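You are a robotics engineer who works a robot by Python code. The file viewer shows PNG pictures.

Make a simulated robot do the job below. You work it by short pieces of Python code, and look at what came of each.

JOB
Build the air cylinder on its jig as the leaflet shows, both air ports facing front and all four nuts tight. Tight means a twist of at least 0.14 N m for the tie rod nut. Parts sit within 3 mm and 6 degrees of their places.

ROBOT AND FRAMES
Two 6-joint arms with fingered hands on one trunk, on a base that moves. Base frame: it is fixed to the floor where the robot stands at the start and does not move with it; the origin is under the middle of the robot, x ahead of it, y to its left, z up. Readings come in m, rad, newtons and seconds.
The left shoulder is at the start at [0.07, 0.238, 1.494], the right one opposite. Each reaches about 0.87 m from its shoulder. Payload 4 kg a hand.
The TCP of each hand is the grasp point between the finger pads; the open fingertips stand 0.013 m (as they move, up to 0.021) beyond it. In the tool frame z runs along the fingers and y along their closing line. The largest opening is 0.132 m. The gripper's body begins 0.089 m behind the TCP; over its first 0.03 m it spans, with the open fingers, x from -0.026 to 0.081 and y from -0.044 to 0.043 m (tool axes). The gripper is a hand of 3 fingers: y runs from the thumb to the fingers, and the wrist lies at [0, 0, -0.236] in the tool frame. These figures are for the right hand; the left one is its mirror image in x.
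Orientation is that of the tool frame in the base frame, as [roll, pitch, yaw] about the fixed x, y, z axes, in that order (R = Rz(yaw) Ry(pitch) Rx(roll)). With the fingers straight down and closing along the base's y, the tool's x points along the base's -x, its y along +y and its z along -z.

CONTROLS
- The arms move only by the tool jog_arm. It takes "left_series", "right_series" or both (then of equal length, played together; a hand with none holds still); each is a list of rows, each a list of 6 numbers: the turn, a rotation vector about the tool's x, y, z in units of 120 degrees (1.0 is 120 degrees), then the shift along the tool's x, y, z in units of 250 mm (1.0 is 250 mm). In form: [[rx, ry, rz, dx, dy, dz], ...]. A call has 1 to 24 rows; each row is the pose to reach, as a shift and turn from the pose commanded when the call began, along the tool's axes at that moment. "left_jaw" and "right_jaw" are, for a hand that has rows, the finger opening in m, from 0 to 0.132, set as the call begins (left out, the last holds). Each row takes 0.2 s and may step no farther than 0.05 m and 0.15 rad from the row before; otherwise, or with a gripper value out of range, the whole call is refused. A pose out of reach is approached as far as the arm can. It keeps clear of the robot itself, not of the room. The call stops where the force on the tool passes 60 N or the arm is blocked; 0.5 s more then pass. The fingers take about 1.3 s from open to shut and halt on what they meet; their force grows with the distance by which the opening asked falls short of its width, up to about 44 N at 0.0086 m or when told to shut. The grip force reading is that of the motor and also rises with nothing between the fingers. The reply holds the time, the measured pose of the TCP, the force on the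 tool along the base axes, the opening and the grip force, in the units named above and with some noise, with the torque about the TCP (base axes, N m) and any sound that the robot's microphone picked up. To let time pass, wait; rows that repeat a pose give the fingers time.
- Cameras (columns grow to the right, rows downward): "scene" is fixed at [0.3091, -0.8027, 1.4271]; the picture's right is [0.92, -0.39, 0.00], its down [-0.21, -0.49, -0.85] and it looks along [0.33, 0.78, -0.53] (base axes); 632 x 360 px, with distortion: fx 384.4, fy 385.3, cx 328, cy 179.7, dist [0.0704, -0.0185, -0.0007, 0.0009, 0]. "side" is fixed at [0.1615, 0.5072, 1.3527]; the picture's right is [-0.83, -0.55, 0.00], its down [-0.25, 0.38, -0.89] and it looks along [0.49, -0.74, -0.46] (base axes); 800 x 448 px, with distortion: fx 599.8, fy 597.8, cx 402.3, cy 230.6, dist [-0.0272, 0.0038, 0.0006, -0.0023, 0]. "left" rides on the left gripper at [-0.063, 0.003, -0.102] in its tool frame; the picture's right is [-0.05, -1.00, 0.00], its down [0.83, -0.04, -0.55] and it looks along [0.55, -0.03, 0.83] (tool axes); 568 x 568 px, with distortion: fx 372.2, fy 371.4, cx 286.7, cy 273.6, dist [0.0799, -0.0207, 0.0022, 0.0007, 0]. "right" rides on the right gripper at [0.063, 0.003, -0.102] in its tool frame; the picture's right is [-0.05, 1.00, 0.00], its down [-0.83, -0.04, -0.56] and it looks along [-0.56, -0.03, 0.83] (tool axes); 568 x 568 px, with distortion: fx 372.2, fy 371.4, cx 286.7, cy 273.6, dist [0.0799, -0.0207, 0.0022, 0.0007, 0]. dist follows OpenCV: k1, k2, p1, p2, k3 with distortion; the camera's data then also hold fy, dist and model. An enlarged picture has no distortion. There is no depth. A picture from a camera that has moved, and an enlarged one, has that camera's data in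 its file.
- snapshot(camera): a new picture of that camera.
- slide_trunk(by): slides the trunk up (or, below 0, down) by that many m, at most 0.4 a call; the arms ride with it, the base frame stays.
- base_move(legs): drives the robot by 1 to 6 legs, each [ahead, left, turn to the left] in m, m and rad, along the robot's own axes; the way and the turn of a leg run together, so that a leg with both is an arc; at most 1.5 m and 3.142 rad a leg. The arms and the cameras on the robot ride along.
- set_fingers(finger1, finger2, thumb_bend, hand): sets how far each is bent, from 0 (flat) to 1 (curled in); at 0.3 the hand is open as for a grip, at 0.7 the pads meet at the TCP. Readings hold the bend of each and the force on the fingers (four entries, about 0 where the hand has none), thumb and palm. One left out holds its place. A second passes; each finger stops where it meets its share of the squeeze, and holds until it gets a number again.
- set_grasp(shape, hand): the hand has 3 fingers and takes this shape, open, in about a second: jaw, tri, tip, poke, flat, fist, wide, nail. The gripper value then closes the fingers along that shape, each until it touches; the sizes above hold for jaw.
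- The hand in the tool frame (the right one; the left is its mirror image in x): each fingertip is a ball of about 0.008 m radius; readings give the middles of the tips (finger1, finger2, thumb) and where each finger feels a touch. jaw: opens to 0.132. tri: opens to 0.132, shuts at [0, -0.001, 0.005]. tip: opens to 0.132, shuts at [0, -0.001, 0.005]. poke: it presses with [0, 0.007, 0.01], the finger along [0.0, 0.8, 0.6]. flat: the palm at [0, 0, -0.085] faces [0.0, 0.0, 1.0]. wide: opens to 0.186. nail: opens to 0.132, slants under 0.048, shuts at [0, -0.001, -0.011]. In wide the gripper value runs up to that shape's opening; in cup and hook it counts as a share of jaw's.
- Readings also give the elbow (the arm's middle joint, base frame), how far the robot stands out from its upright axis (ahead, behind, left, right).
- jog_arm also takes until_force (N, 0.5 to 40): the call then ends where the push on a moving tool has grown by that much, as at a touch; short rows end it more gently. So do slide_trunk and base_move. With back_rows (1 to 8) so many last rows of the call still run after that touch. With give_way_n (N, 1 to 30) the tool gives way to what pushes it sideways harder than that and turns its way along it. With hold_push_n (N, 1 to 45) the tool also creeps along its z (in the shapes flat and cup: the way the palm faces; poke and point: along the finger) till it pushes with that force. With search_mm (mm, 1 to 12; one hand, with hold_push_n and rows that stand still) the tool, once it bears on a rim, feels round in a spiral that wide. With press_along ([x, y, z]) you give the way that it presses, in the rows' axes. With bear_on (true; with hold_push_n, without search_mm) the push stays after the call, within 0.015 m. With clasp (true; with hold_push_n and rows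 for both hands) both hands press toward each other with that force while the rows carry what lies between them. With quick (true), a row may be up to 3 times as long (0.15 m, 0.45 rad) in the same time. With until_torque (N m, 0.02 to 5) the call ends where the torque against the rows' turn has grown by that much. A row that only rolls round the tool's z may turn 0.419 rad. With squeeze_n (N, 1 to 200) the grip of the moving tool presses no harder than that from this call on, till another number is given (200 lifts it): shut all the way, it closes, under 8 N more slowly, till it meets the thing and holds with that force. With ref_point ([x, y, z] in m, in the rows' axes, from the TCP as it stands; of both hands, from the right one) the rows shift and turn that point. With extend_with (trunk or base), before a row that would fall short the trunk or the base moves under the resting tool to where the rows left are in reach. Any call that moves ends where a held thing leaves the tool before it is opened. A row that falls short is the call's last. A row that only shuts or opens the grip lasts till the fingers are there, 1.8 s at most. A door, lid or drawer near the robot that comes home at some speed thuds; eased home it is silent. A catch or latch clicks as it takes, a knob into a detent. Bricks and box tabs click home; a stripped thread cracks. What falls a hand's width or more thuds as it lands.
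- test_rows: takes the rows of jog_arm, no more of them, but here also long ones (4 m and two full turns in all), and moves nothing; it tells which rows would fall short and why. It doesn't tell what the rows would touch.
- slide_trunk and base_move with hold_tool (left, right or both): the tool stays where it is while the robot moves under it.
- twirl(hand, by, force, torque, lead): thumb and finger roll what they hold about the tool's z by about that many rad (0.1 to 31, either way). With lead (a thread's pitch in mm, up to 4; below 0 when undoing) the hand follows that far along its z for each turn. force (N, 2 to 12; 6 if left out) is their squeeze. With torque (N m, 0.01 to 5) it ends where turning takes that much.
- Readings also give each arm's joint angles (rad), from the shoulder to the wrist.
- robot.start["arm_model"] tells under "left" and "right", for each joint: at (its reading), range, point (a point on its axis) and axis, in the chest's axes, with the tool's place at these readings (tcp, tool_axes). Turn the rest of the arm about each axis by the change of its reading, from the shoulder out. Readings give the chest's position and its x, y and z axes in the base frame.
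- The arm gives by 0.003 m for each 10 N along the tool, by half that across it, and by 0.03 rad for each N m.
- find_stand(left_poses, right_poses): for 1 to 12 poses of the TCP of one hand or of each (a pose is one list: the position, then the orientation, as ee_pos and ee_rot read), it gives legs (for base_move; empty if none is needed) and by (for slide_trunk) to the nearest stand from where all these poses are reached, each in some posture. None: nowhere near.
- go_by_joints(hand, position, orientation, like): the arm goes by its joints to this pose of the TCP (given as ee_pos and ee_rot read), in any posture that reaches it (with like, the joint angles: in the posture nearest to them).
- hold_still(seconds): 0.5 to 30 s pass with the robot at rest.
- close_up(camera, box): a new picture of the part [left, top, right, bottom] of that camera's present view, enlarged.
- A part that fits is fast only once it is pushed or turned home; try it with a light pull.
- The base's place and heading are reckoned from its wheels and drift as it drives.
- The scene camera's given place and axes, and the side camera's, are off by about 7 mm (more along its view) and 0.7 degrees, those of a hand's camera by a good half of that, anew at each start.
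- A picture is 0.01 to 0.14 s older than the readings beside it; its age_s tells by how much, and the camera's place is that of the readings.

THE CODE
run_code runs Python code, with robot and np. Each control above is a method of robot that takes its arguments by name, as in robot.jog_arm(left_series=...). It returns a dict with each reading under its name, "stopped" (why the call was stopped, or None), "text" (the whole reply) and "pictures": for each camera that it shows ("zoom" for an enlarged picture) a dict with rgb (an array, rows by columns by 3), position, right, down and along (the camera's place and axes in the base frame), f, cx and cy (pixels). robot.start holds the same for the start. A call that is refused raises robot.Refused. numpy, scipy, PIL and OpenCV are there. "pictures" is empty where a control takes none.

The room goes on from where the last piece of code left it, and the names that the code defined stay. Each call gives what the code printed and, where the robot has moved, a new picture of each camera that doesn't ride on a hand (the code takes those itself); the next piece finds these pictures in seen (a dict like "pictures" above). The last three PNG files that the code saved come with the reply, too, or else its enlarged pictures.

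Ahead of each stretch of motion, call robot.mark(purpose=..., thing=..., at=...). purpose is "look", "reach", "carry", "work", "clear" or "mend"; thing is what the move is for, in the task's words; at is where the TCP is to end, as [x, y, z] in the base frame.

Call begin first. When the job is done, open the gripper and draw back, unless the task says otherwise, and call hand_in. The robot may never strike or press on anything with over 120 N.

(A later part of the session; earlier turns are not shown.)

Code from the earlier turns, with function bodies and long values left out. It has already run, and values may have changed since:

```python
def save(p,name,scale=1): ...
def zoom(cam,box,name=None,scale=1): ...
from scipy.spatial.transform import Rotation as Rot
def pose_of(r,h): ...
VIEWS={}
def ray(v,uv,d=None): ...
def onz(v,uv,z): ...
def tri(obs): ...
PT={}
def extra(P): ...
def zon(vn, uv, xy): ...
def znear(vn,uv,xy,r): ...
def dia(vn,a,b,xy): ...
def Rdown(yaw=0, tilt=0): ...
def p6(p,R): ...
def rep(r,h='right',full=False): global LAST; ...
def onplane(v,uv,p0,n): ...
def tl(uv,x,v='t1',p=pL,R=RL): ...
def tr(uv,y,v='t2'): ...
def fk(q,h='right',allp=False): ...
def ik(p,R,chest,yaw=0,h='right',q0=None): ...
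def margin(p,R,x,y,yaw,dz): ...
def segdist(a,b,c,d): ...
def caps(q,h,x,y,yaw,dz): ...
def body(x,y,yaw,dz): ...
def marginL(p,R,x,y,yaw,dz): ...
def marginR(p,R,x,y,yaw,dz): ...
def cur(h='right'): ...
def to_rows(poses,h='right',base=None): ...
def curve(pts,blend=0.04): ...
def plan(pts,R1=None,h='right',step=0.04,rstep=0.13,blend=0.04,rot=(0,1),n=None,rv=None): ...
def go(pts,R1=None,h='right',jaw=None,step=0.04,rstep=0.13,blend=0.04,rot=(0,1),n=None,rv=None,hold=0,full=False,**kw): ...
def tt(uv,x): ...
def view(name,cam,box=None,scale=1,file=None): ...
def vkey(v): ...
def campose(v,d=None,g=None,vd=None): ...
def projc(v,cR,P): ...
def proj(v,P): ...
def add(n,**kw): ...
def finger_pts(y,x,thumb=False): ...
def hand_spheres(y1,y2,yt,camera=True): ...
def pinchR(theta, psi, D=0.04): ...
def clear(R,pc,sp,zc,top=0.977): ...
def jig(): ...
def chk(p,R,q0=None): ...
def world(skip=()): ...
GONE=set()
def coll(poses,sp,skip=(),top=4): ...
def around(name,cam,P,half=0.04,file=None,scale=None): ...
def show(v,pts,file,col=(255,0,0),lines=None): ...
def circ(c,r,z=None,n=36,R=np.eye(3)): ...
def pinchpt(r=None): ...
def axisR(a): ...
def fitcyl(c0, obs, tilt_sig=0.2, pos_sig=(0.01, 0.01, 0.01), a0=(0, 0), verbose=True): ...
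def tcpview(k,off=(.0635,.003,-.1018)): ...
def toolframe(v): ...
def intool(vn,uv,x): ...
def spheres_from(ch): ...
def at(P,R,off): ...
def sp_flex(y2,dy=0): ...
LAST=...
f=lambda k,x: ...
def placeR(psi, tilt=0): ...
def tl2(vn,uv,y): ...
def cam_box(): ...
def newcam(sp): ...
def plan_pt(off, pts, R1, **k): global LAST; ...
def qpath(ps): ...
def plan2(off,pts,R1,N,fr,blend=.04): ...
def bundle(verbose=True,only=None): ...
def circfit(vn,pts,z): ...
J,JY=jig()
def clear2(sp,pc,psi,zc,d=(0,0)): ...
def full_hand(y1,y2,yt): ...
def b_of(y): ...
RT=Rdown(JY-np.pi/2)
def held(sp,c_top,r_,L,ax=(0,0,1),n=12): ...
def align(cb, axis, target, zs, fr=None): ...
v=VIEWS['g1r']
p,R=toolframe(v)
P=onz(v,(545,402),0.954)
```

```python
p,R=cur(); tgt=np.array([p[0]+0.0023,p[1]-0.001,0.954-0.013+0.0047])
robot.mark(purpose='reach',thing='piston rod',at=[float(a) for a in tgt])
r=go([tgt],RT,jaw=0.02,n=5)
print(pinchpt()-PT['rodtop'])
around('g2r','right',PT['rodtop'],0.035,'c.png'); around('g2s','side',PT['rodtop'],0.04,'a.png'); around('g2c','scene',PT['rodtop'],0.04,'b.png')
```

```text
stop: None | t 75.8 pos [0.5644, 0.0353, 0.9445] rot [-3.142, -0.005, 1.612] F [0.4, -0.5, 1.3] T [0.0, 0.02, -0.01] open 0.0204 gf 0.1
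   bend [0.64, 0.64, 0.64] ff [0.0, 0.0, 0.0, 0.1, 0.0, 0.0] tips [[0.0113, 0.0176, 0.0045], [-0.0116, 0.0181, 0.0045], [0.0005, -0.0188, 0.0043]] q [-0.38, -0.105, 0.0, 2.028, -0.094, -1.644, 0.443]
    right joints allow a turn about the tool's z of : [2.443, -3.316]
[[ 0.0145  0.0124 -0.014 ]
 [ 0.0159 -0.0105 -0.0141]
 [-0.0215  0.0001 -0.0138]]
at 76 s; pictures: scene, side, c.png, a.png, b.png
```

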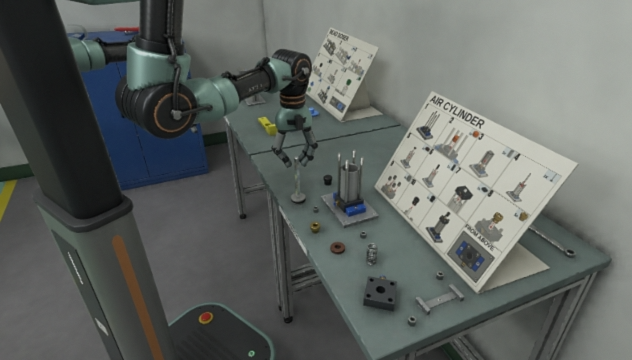

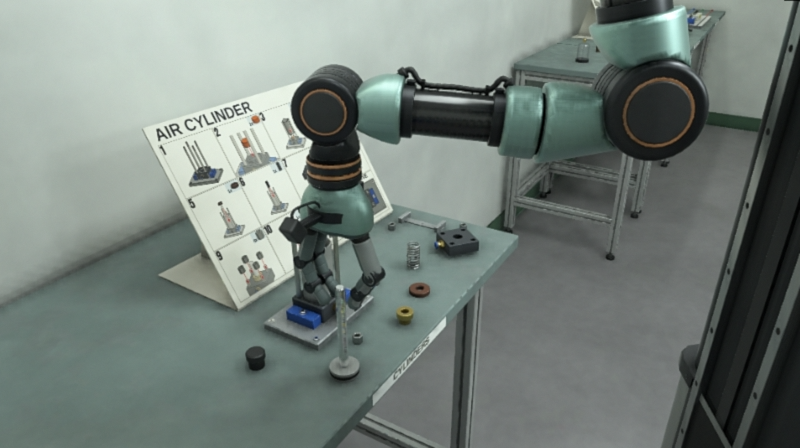

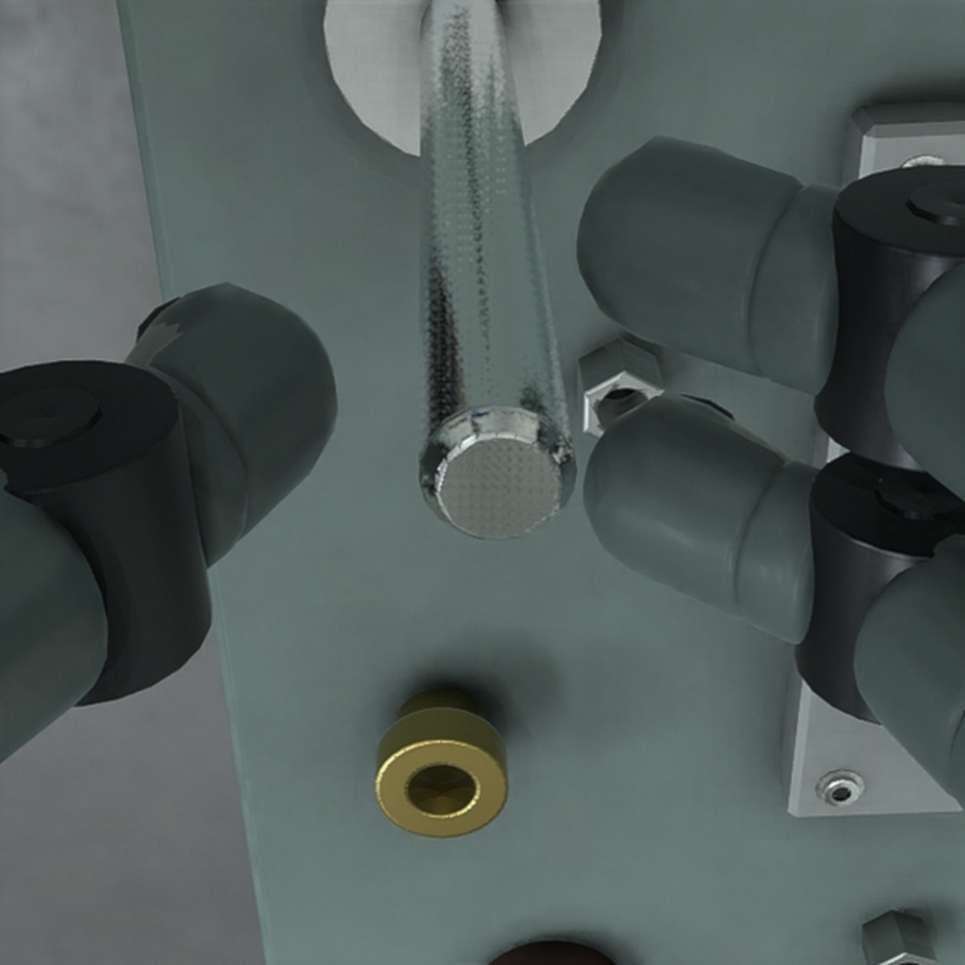

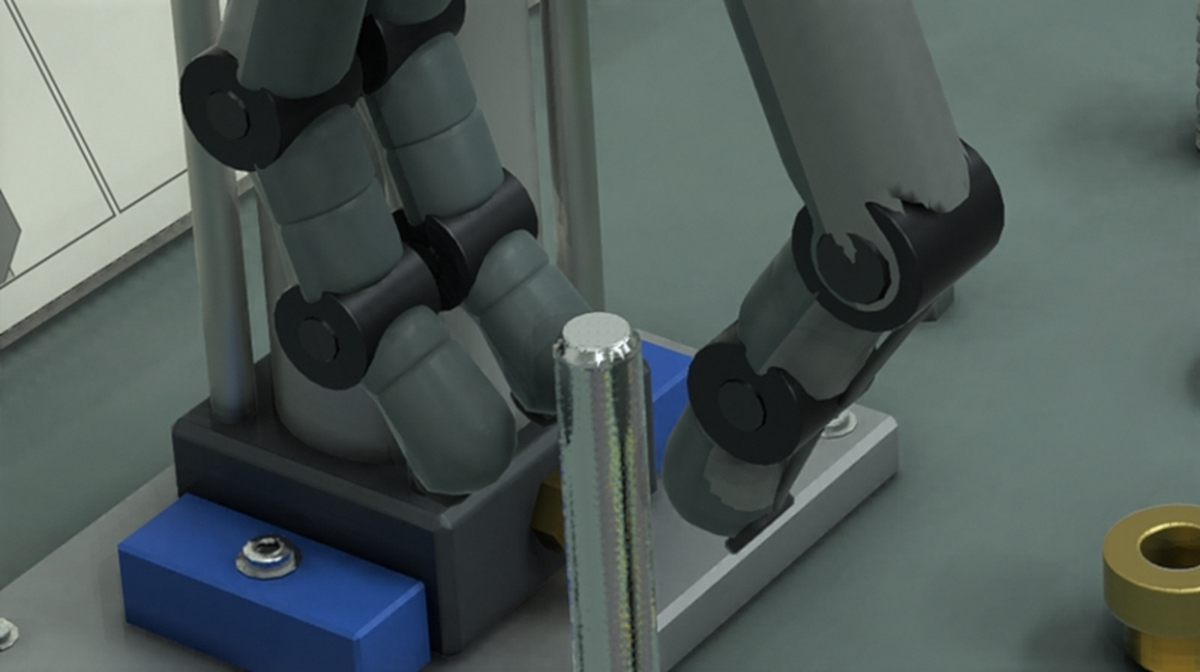

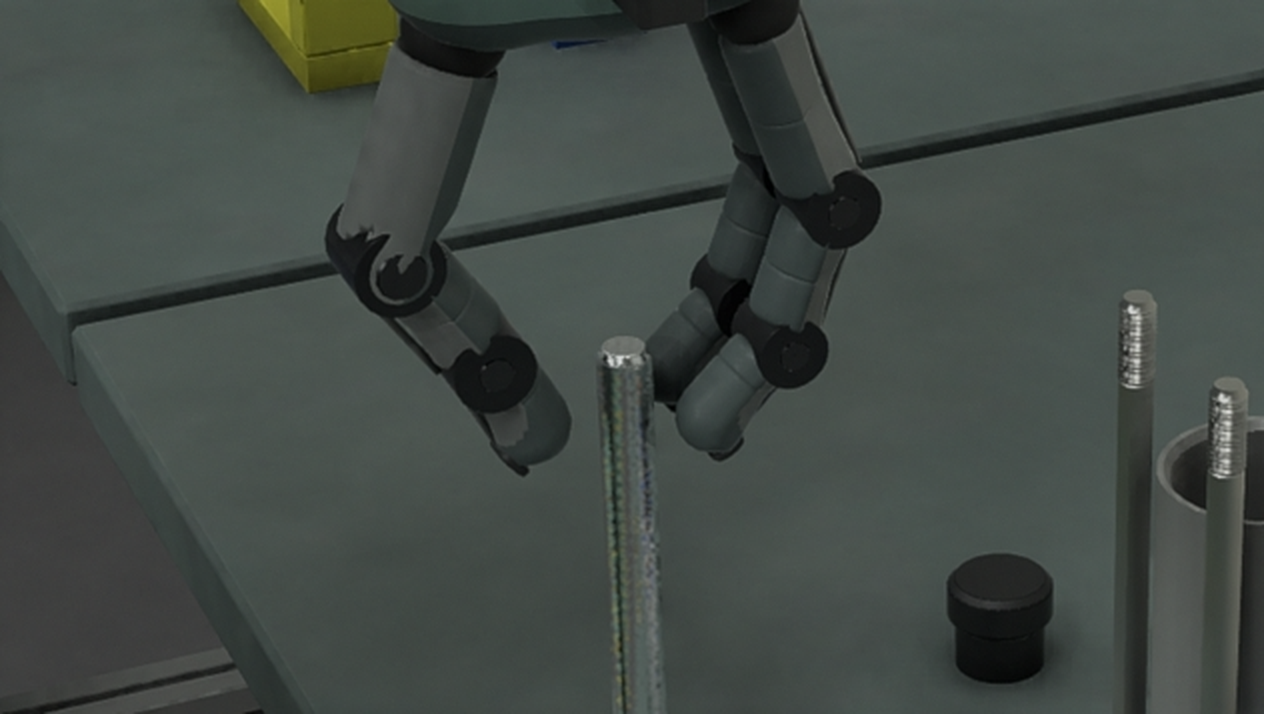

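```python
r=rep(robot.jog_arm(right_series=[[0]*6]*2,right_jaw=0.0,squeeze_n=8))
print(pinchpt()-PT['rodtop'])
around('g3r','right',PT['rodtop'],0.035,'c.png'); around('g3s','side',PT['rodtop']-[0,0,.06],0.085,'a.png'); around('g3c','scene',PT['rodtop']-[0,0,.06],0.085,'b.png')
```

```text
stop: None | t 77.3 pos [0.5645, 0.0353, 0.9444] rot [-3.142, -0.005, 1.612] F [-0.2, -0.2, -0.7] T [-0.01, 0.04, -0.02] open 0.0007 gf 6.0
   bend [0.7, 0.7, 0.69] ff [2.0, 2.2, 0.0, 0.1, 2.9, 0.0] tips [[0.012, 0.0082, 0.0056], [-0.0119, 0.0064, 0.0047], [-0.0001, -0.0109, 0.0039]] q [-0.38, -0.105, 0.0, 2.028, -0.093, -1.644, 0.443]
    left_mean force : [-0.02, -0.13, -0.04]
    right_mean force : [0.06, -0.12, 0.33]
    right_touch : [[0.0057, 0.0055, 0.0054], [-0.0053, 0.0042, 0.005], [-0.0003, -0.0033, 0.0044]]
    right joints allow a turn about the tool's z of : [2.443, -3.316]
[[ 0.0051  0.0127 -0.0152]
 [ 0.0043 -0.0113 -0.0144]
 [-0.0134 -0.0002 -0.0135]]
at 77 s; pictures: scene, side, c.png, a.png, b.png
```

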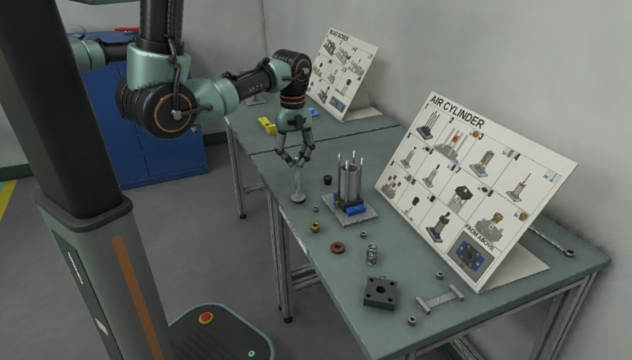

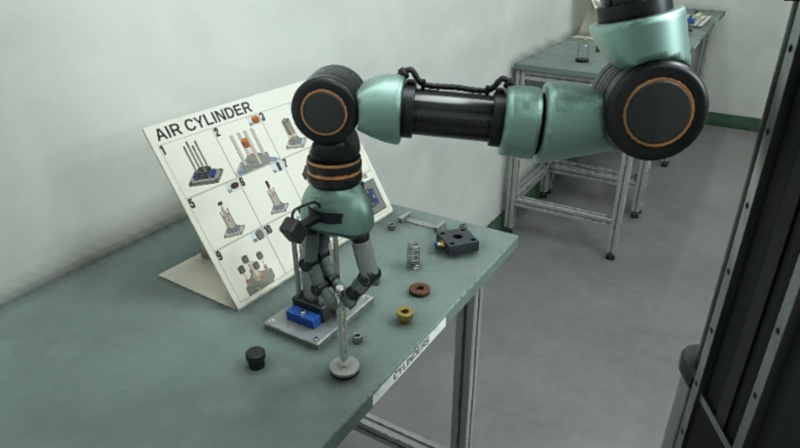

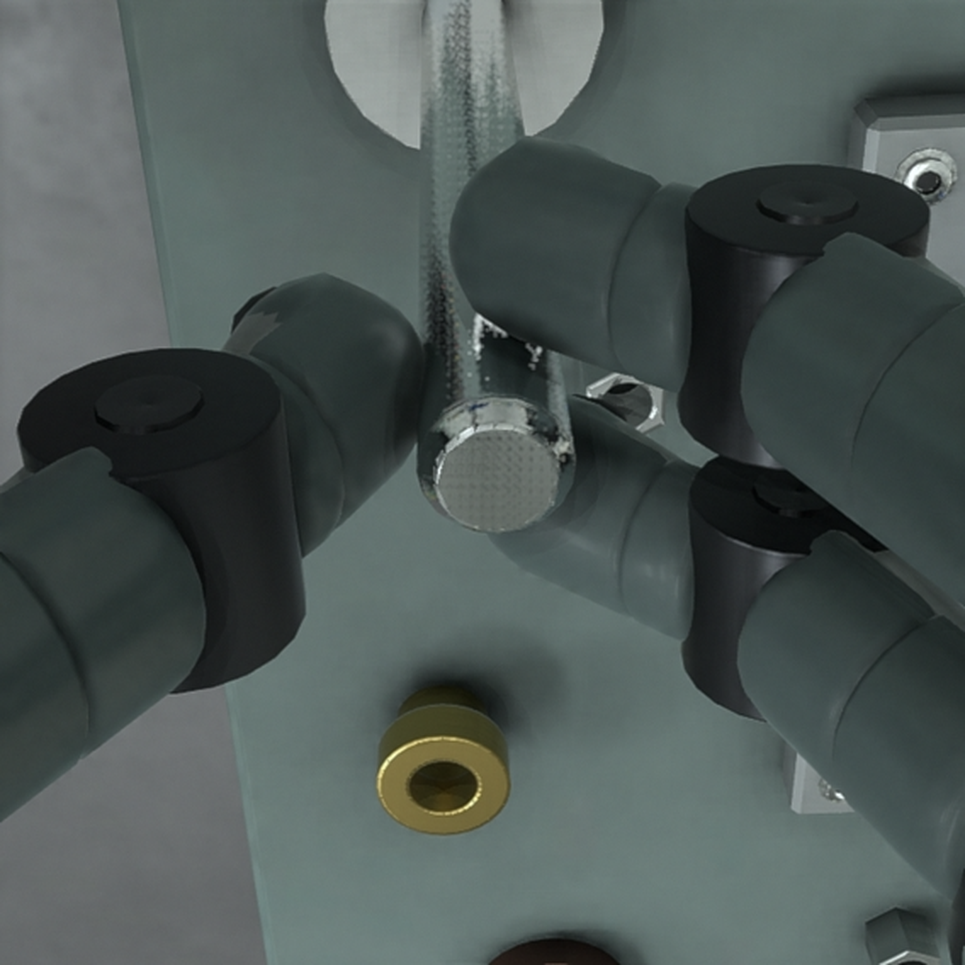

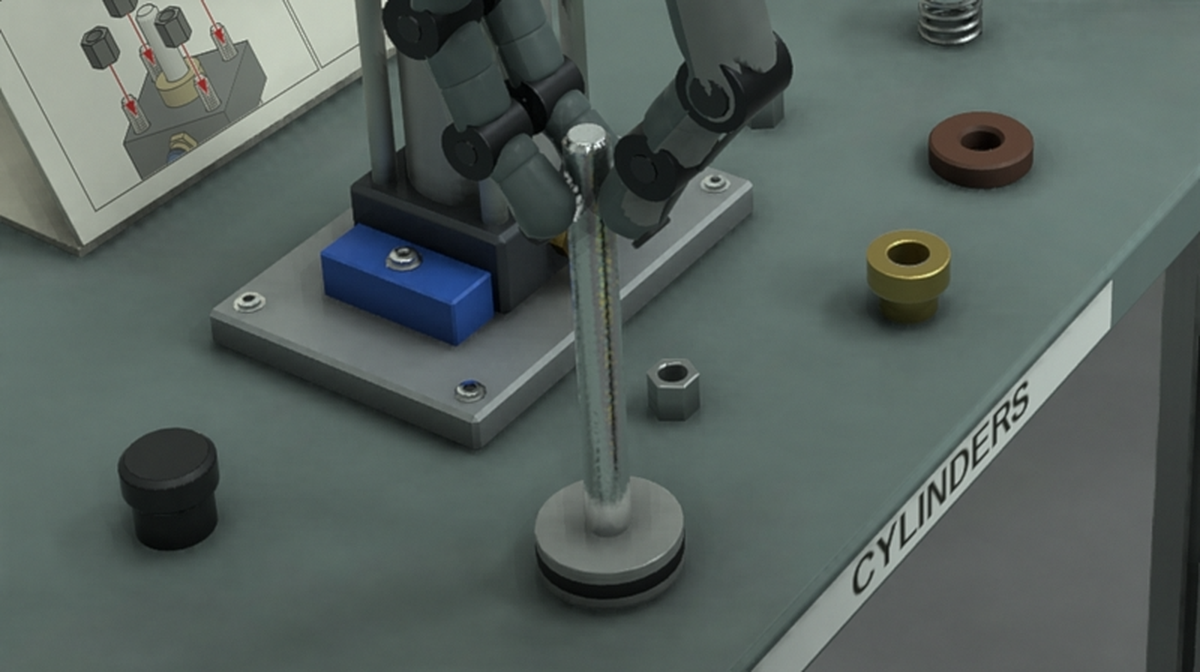

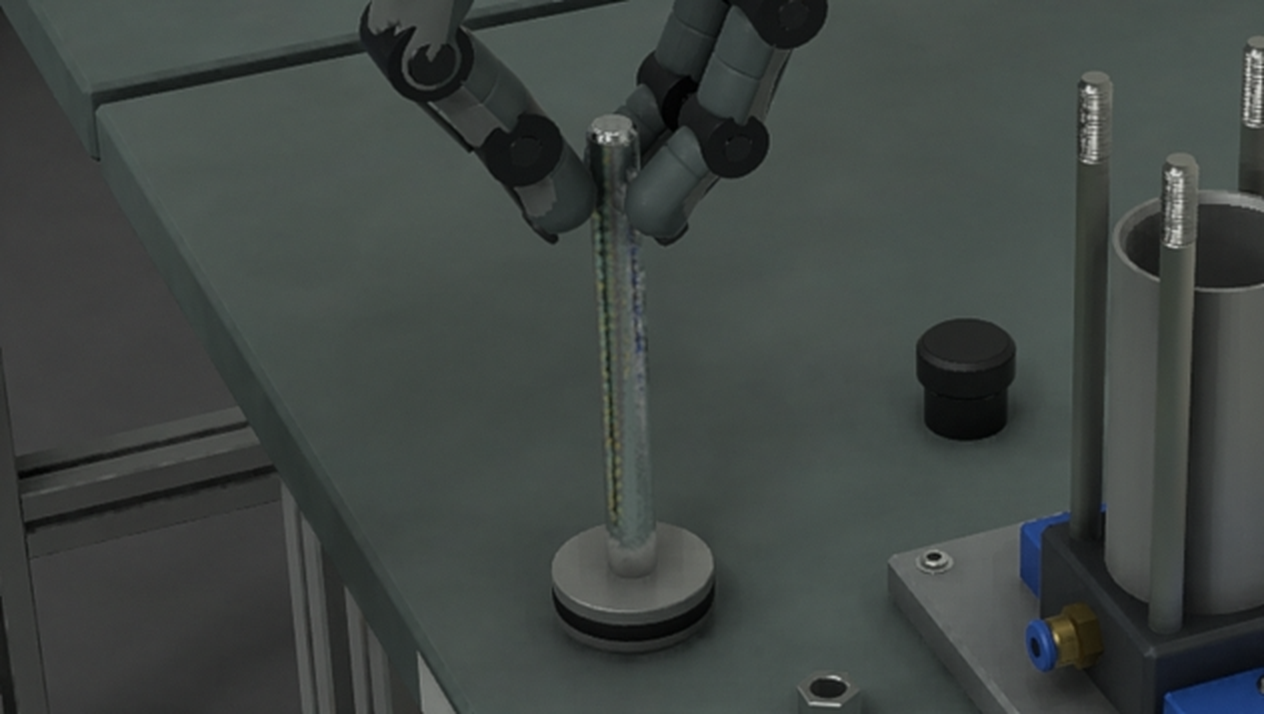

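```python
GONE|={'prod','piston'}
p,R=cur()
robot.mark(purpose='carry',thing='piston',at=[0.677,-0.049,1.118])
r=go([p+[0,0,0.02]],RT,n=4,hold=2)
P=PT['rodtop']+[0,0,.02]
around('g4r','right',P,0.035,'c.png'); around('g4s','side',P-[0,0,.06],0.085,'a.png'); around('g4c','scene',P-[0,0,.06],0.085,'b.png')
```

```text
stop: None | t 78.7 pos [0.5654, 0.0334, 0.9647] rot [3.137, 0.009, 1.611] F [0.6, 0.1, -1.5] T [0.02, -0.01, 0.0] open 0.0 gf 8.1
   bend [0.7, 0.72, 0.7] ff [5.7, 4.1, 0.0, 0.0, 5.6, 0.1] tips [[0.012, 0.0082, 0.0056], [-0.012, 0.0044, 0.0039], [-0.0003, -0.0073, 0.0028]] q [-0.379, -0.127, 0.0, 2.091, -0.127, -1.707, 0.424]
    left_mean force : [-0.28, 0.3, 0.06]
    right_mean force : [-0.02, 0.29, -0.74]
    right_touch : [[0.0063, 0.0064, 0.0048], [-0.0066, 0.005, 0.0032], [0.0, -0.0012, 0.0027]]
    right joints allow a turn about the tool's z of : [2.443, -3.316]
at 79 s; pictures: scene, side, c.png, a.png, b.png
```

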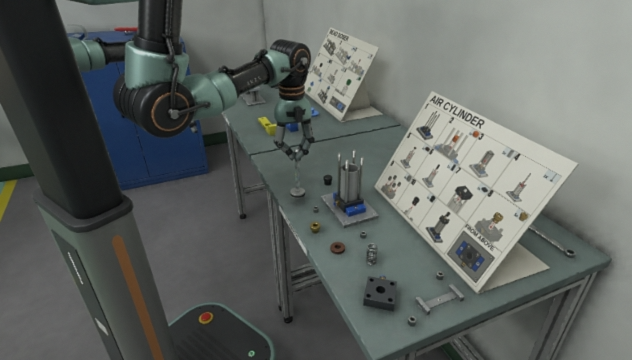

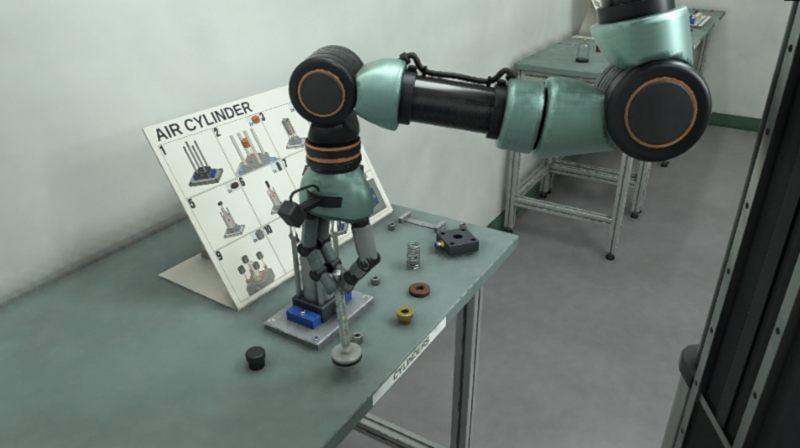

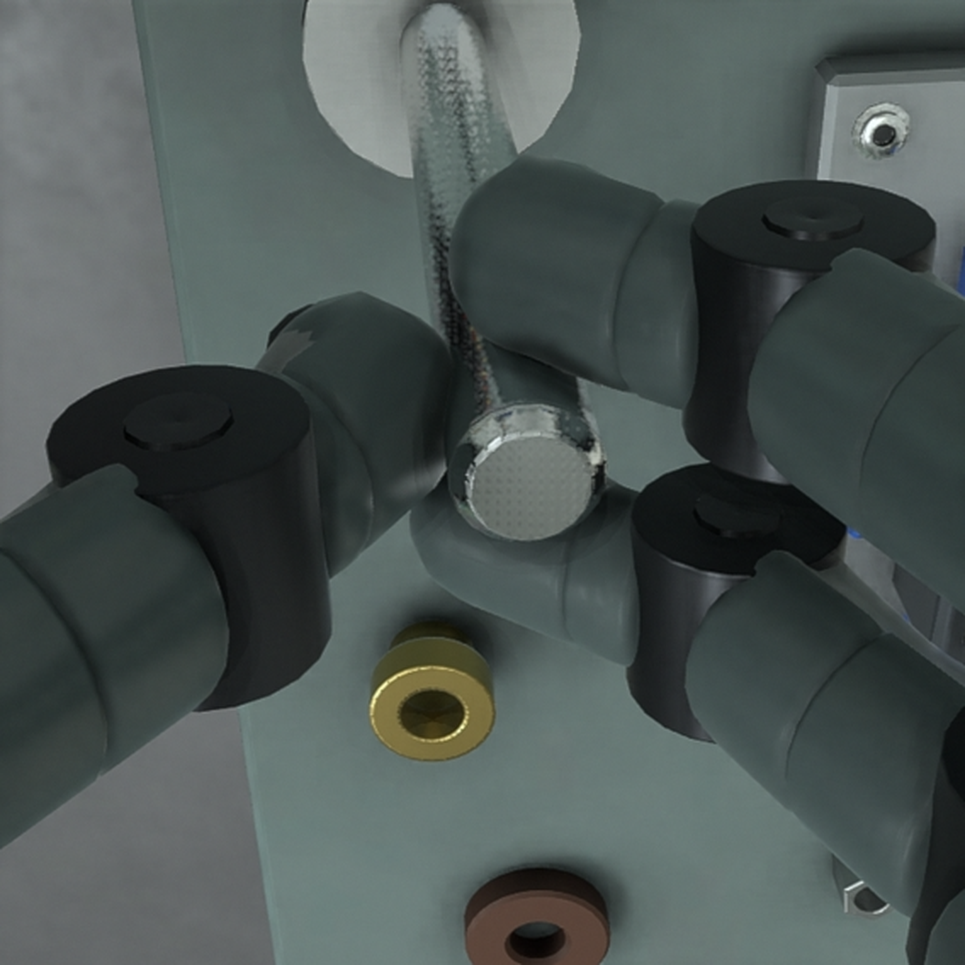

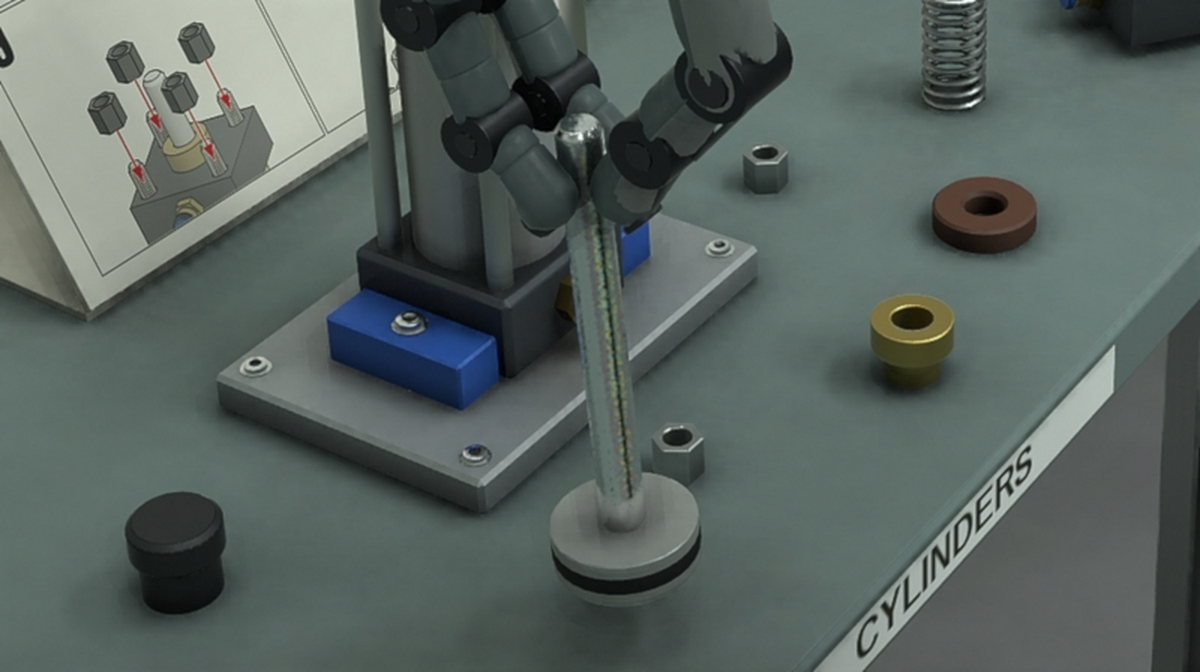

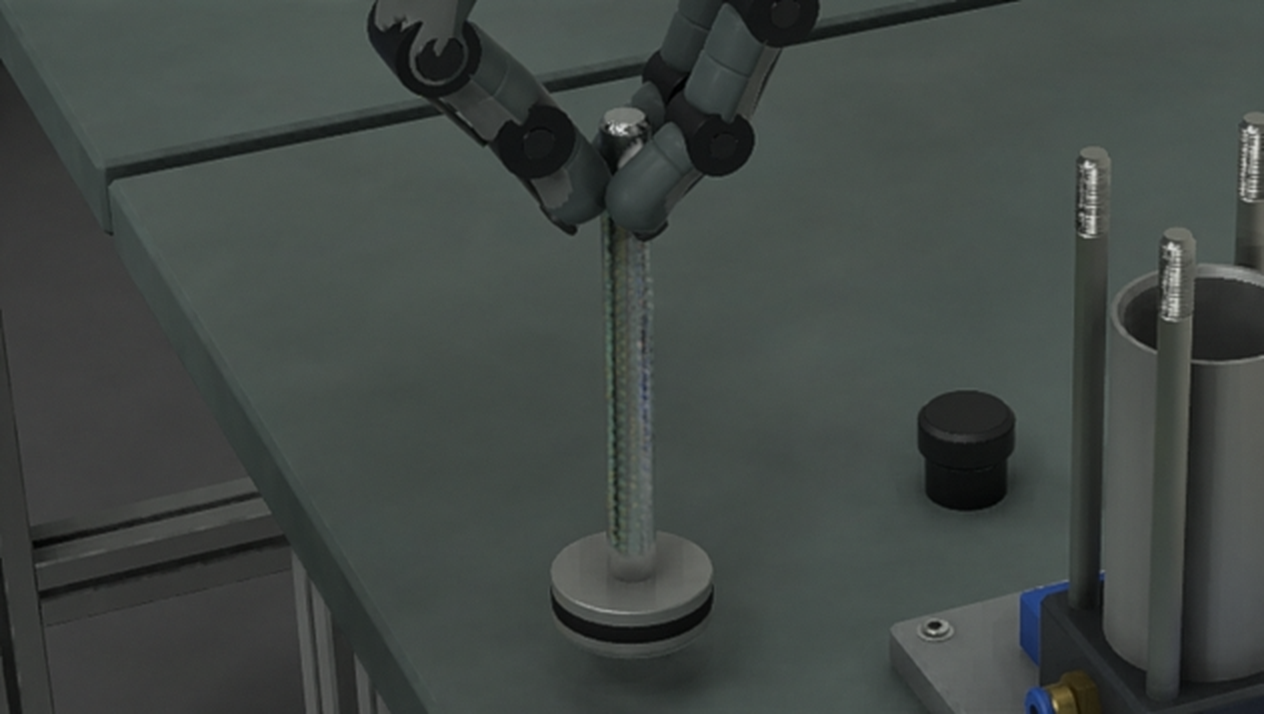

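```python
r=rep(robot.hold_still(seconds=1.0))
around('g5r','right',P,0.035,'c.png'); around('g5s','side',P-[0,0,.06],0.085,'a.png'); around('g5c','scene',P-[0,0,.06],0.085,'b.png')
c,Ra=fitcyl(PT['rodtop']+[0,0,.02],[('g4s',('p',0),[(579,121)]),('g4c',('p',0),[(624,117)]),
 ('g4s',('c',-0.122,0.0197),[(551,528),(700,522),(625,576),(575,563),(680,557),(575,487),(670,481)]),
 ('g4c',('c',-0.122,0.0197),[(551,578),(713,578),(632,623),(580,612),(685,611),(580,543),(685,543)])])
```

```text
stop: None | t 79.7 pos [0.5654, 0.0336, 0.9645] rot [3.137, 0.009, 1.611] F [0.6, -0.3, -1.1] T [-0.01, 0.02, 0.0] open 0.0 gf 8.2
   bend [0.7, 0.72, 0.7] ff [5.7, 4.2, 0.0, 0.0, 5.5, 0.0] tips [[0.012, 0.0082, 0.0056], [-0.012, 0.0044, 0.0039], [-0.0003, -0.0073, 0.0028]] q [-0.379, -0.127, 0.0, 2.089, -0.127, -1.707, 0.424]
    left_mean force : [0.09, -0.09, -0.21]
    right_mean force : [-0.24, 0.09, -1.36]
    right_touch : [[0.0061, 0.0058, 0.0054], [-0.0064, 0.0057, 0.0028], [-0.0003, -0.0008, 0.0037]]
centre [0.5693 0.0349 0.9744] axis [0.0367 0.0293 0.9989] sd mm [0.1368 0.2283 0.1263] sd rad [0.002  0.0013]
    g4s ('p', 0) [0.13 0.95]
    g4c ('p', 0) [0.1 0.7]
    g4s ('c', -0.122, 0.0197) [ 0.06  0.13 -1.14  0.1  -1.09 -1.34  0.04]
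    g4c ('c', -0.122, 0.0197) [ 0.07  0.02 -1.09 -0.55 -0.76 -0.44 -0.2 ]
at 80 s; pictures: scene, side, c.png, a.png, b.png
```

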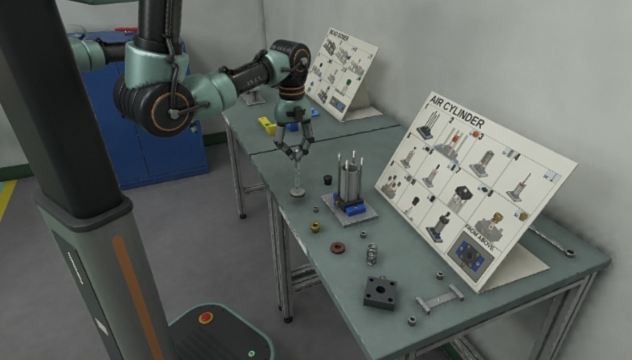

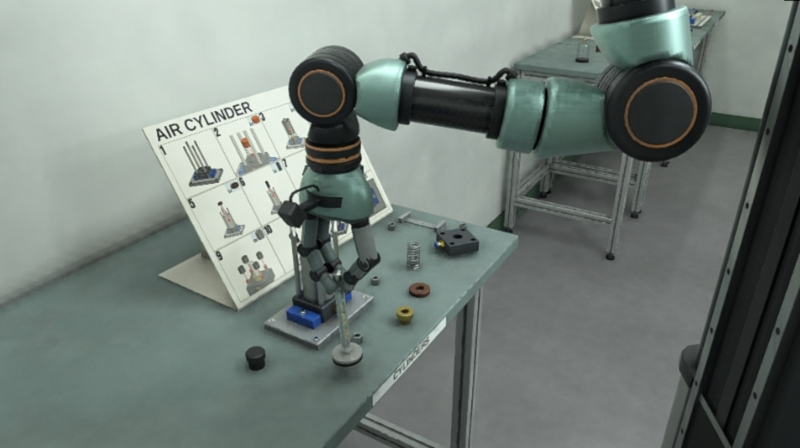

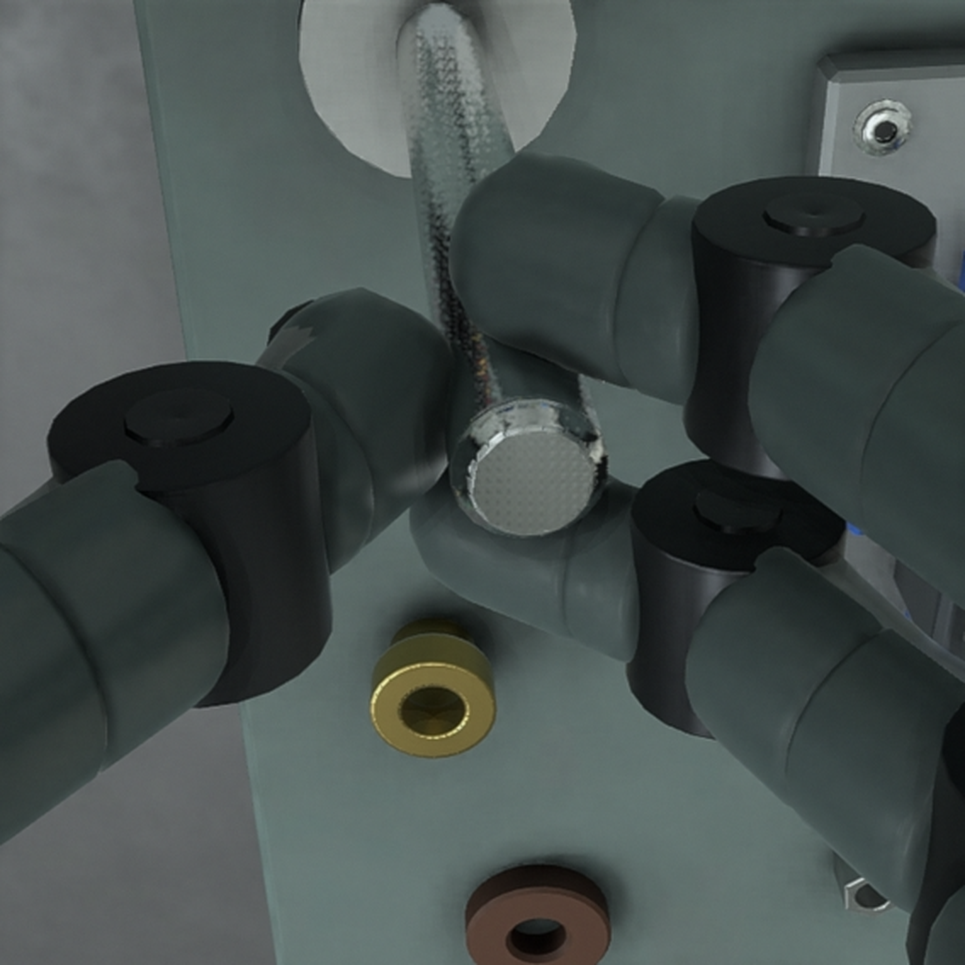

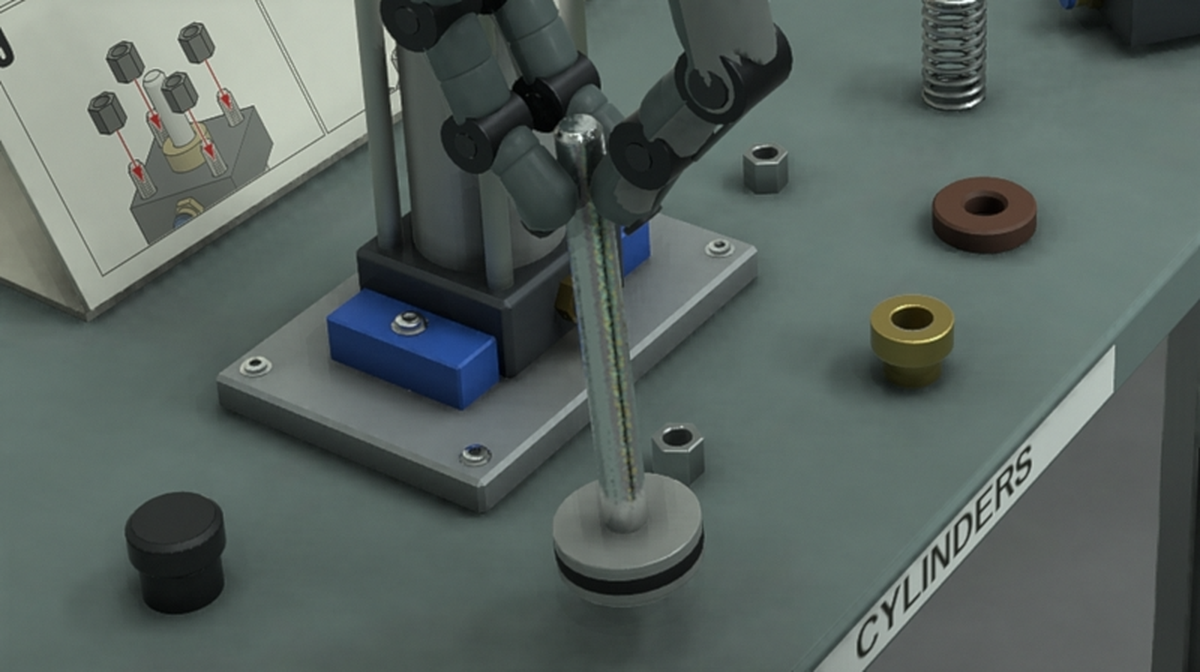

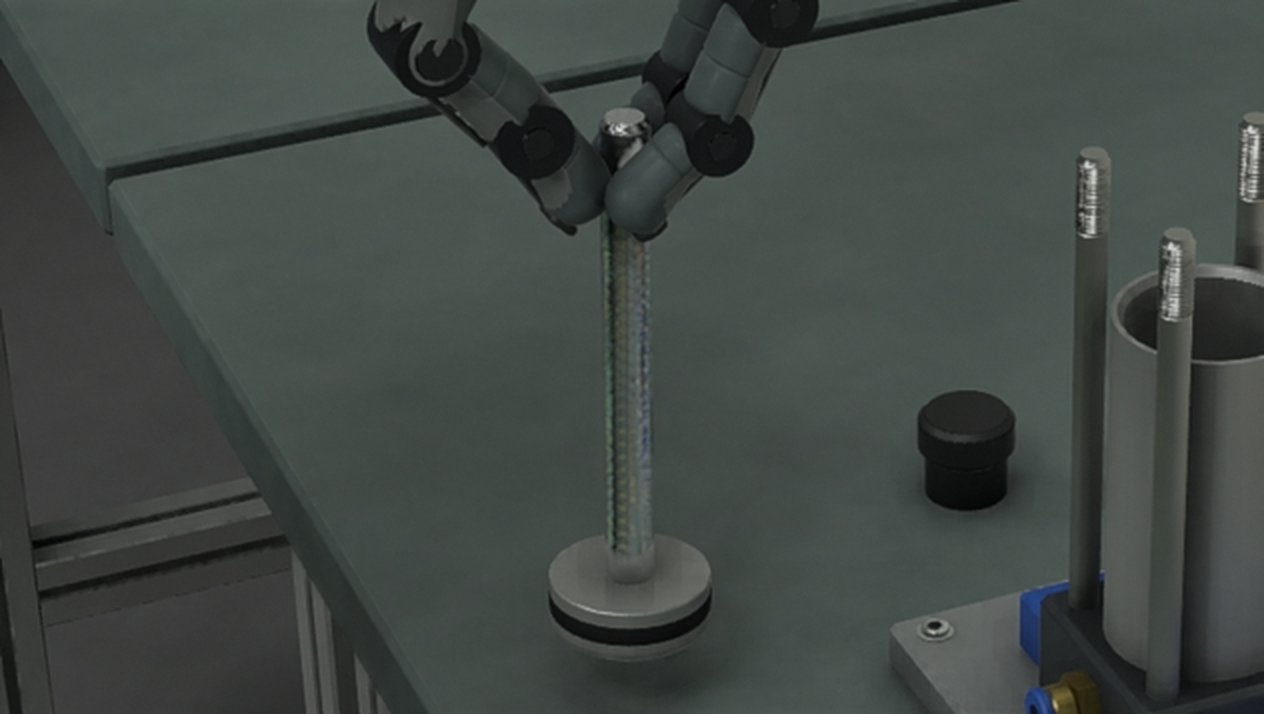

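```python
p,R=cur()
R1=Rot.from_rotvec(np.cross([0.04,0.03,1],[0,0,1.])*0.7).as_matrix()@R
ctop=R.T@(np.array([0.5693,0.0349,0.9744])-p); cb=R.T@(np.array([0.5693,0.0349,0.9744])-0.135*np.array([0.041,0.031,0.9987])-p); print(ctop,cb)
end=np.array([J[0],J[1],0.992])-R1@cb; print(end)
ps=plan([[0.567,0.03,1.01],[0.59,-0.02,1.075],[0.612,-0.05,1.122],end],R1,step=0.025,blend=0.03)
qpath(ps); print(len(ps))
sp=held(full_hand(8,4.4,-7.3),cb-[0,0,.013],.0197,.013); coll(ps,sp)
print(robot.test_rows(right_series=to_rows(ps))['text'])
```

```text
[ 0.0011  0.004  -0.0099] [-0.0017 -0.0023  0.1249]
[ 0.6779 -0.0485  1.117 ]
q min [-0.37 -0.12  0.    2.11 -0.12 -2.01  0.42  0.  ] max [-0.15  0.86  0.    2.44  0.85 -1.74  1.11  0.  ] max step [0.06 0.21 0.   0.07 0.2  0.08 0.16 0.  ]
12
clearance [('tr_mm', (13.1, 'held', 11)), ('tr_mp', (13.4, 'held', 10)), ('tr_pm', (15.3, 'held', 11)), ('tr_pp', (15.6, 'held', 11))]
every row is in reach
right fingertips at the last pose, as now bent (base frame): [[0.686, -0.036, 1.111], [0.683, -0.06, 1.112], [0.671, -0.049, 1.113]]
at 80 s; pictures: scene, side
```

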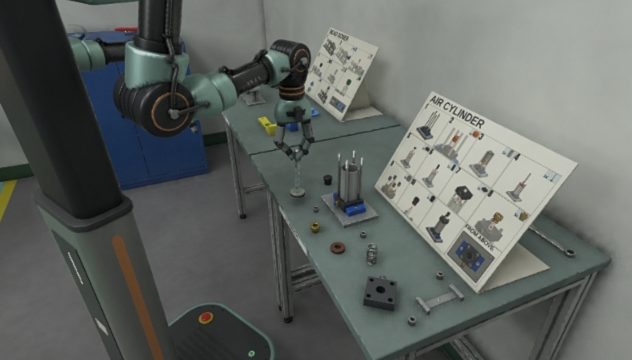

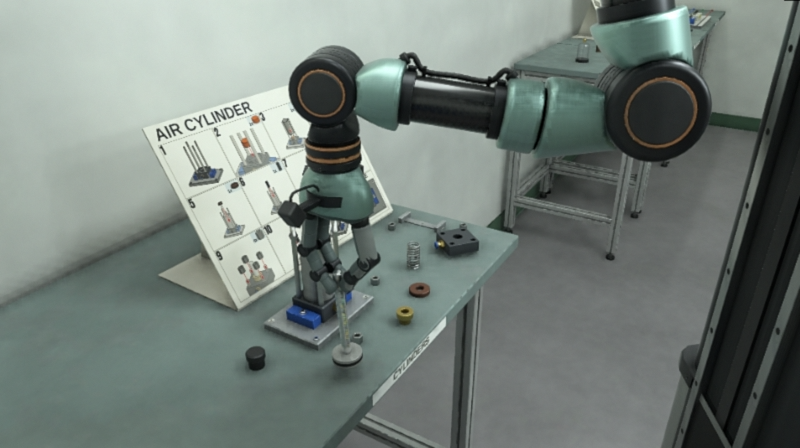

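```python
ps=plan([[0.568,0.025,1.005],[0.59,-0.03,1.07],[0.612,-0.055,1.122],end],R1,n=16,blend=0.03)
qpath(ps); coll(ps,sp)
r=rep(robot.jog_arm(right_series=to_rows(ps+[ps[-1]])))
P=np.array([J[0],J[1],1.05])
around('g6r','right',cur()[0]-[0,0,.04],0.06,'c.png'); around('g6s','side',P,0.1,'a.png'); around('g6c','scene',P,0.1,'b.png')
```

```text
q min [-0.37 -0.12  0.    2.11 -0.12 -1.96  0.43  0.  ] max [-0.15  0.9   0.    2.44  0.88 -1.73  1.14  0.  ] max step [0.05 0.15 0.   0.05 0.13 0.06 0.11 0.  ]
clearance [('tr_mm', (13.0, 'held', 14)), ('tr_mp', (13.5, 'held', 14)), ('tr_pm', (15.3, 'held', 15)), ('tr_pp', (15.6, 'held', 15))]
stop: None | t 84.1 pos [0.6788, -0.0498, 1.1163] rot [3.109, -0.013, 1.612] F [-0.2, -0.1, -0.9] T [0.03, 0.04, 0.01] open 0.0 gf 7.7
   bend [0.7, 0.72, 0.71] ff [6.1, 4.6, 0.1, 0.0, 5.1, 0.0] tips [[0.012, 0.0082, 0.0056], [-0.012, 0.0044, 0.0039], [-0.0003, -0.0073, 0.0028]] q [-0.157, 0.829, 0.0, 2.26, 0.848, -1.848, 0.998]
    right_touch : [[0.0061, 0.006, 0.0049], [-0.0061, 0.005, 0.0034], [-0.0001, -0.0003, 0.0033]]
    right joints allow a turn about the tool's z of : [1.92, -4.014]
at 84 s; pictures: scene, side, c.png, a.png, b.png
```

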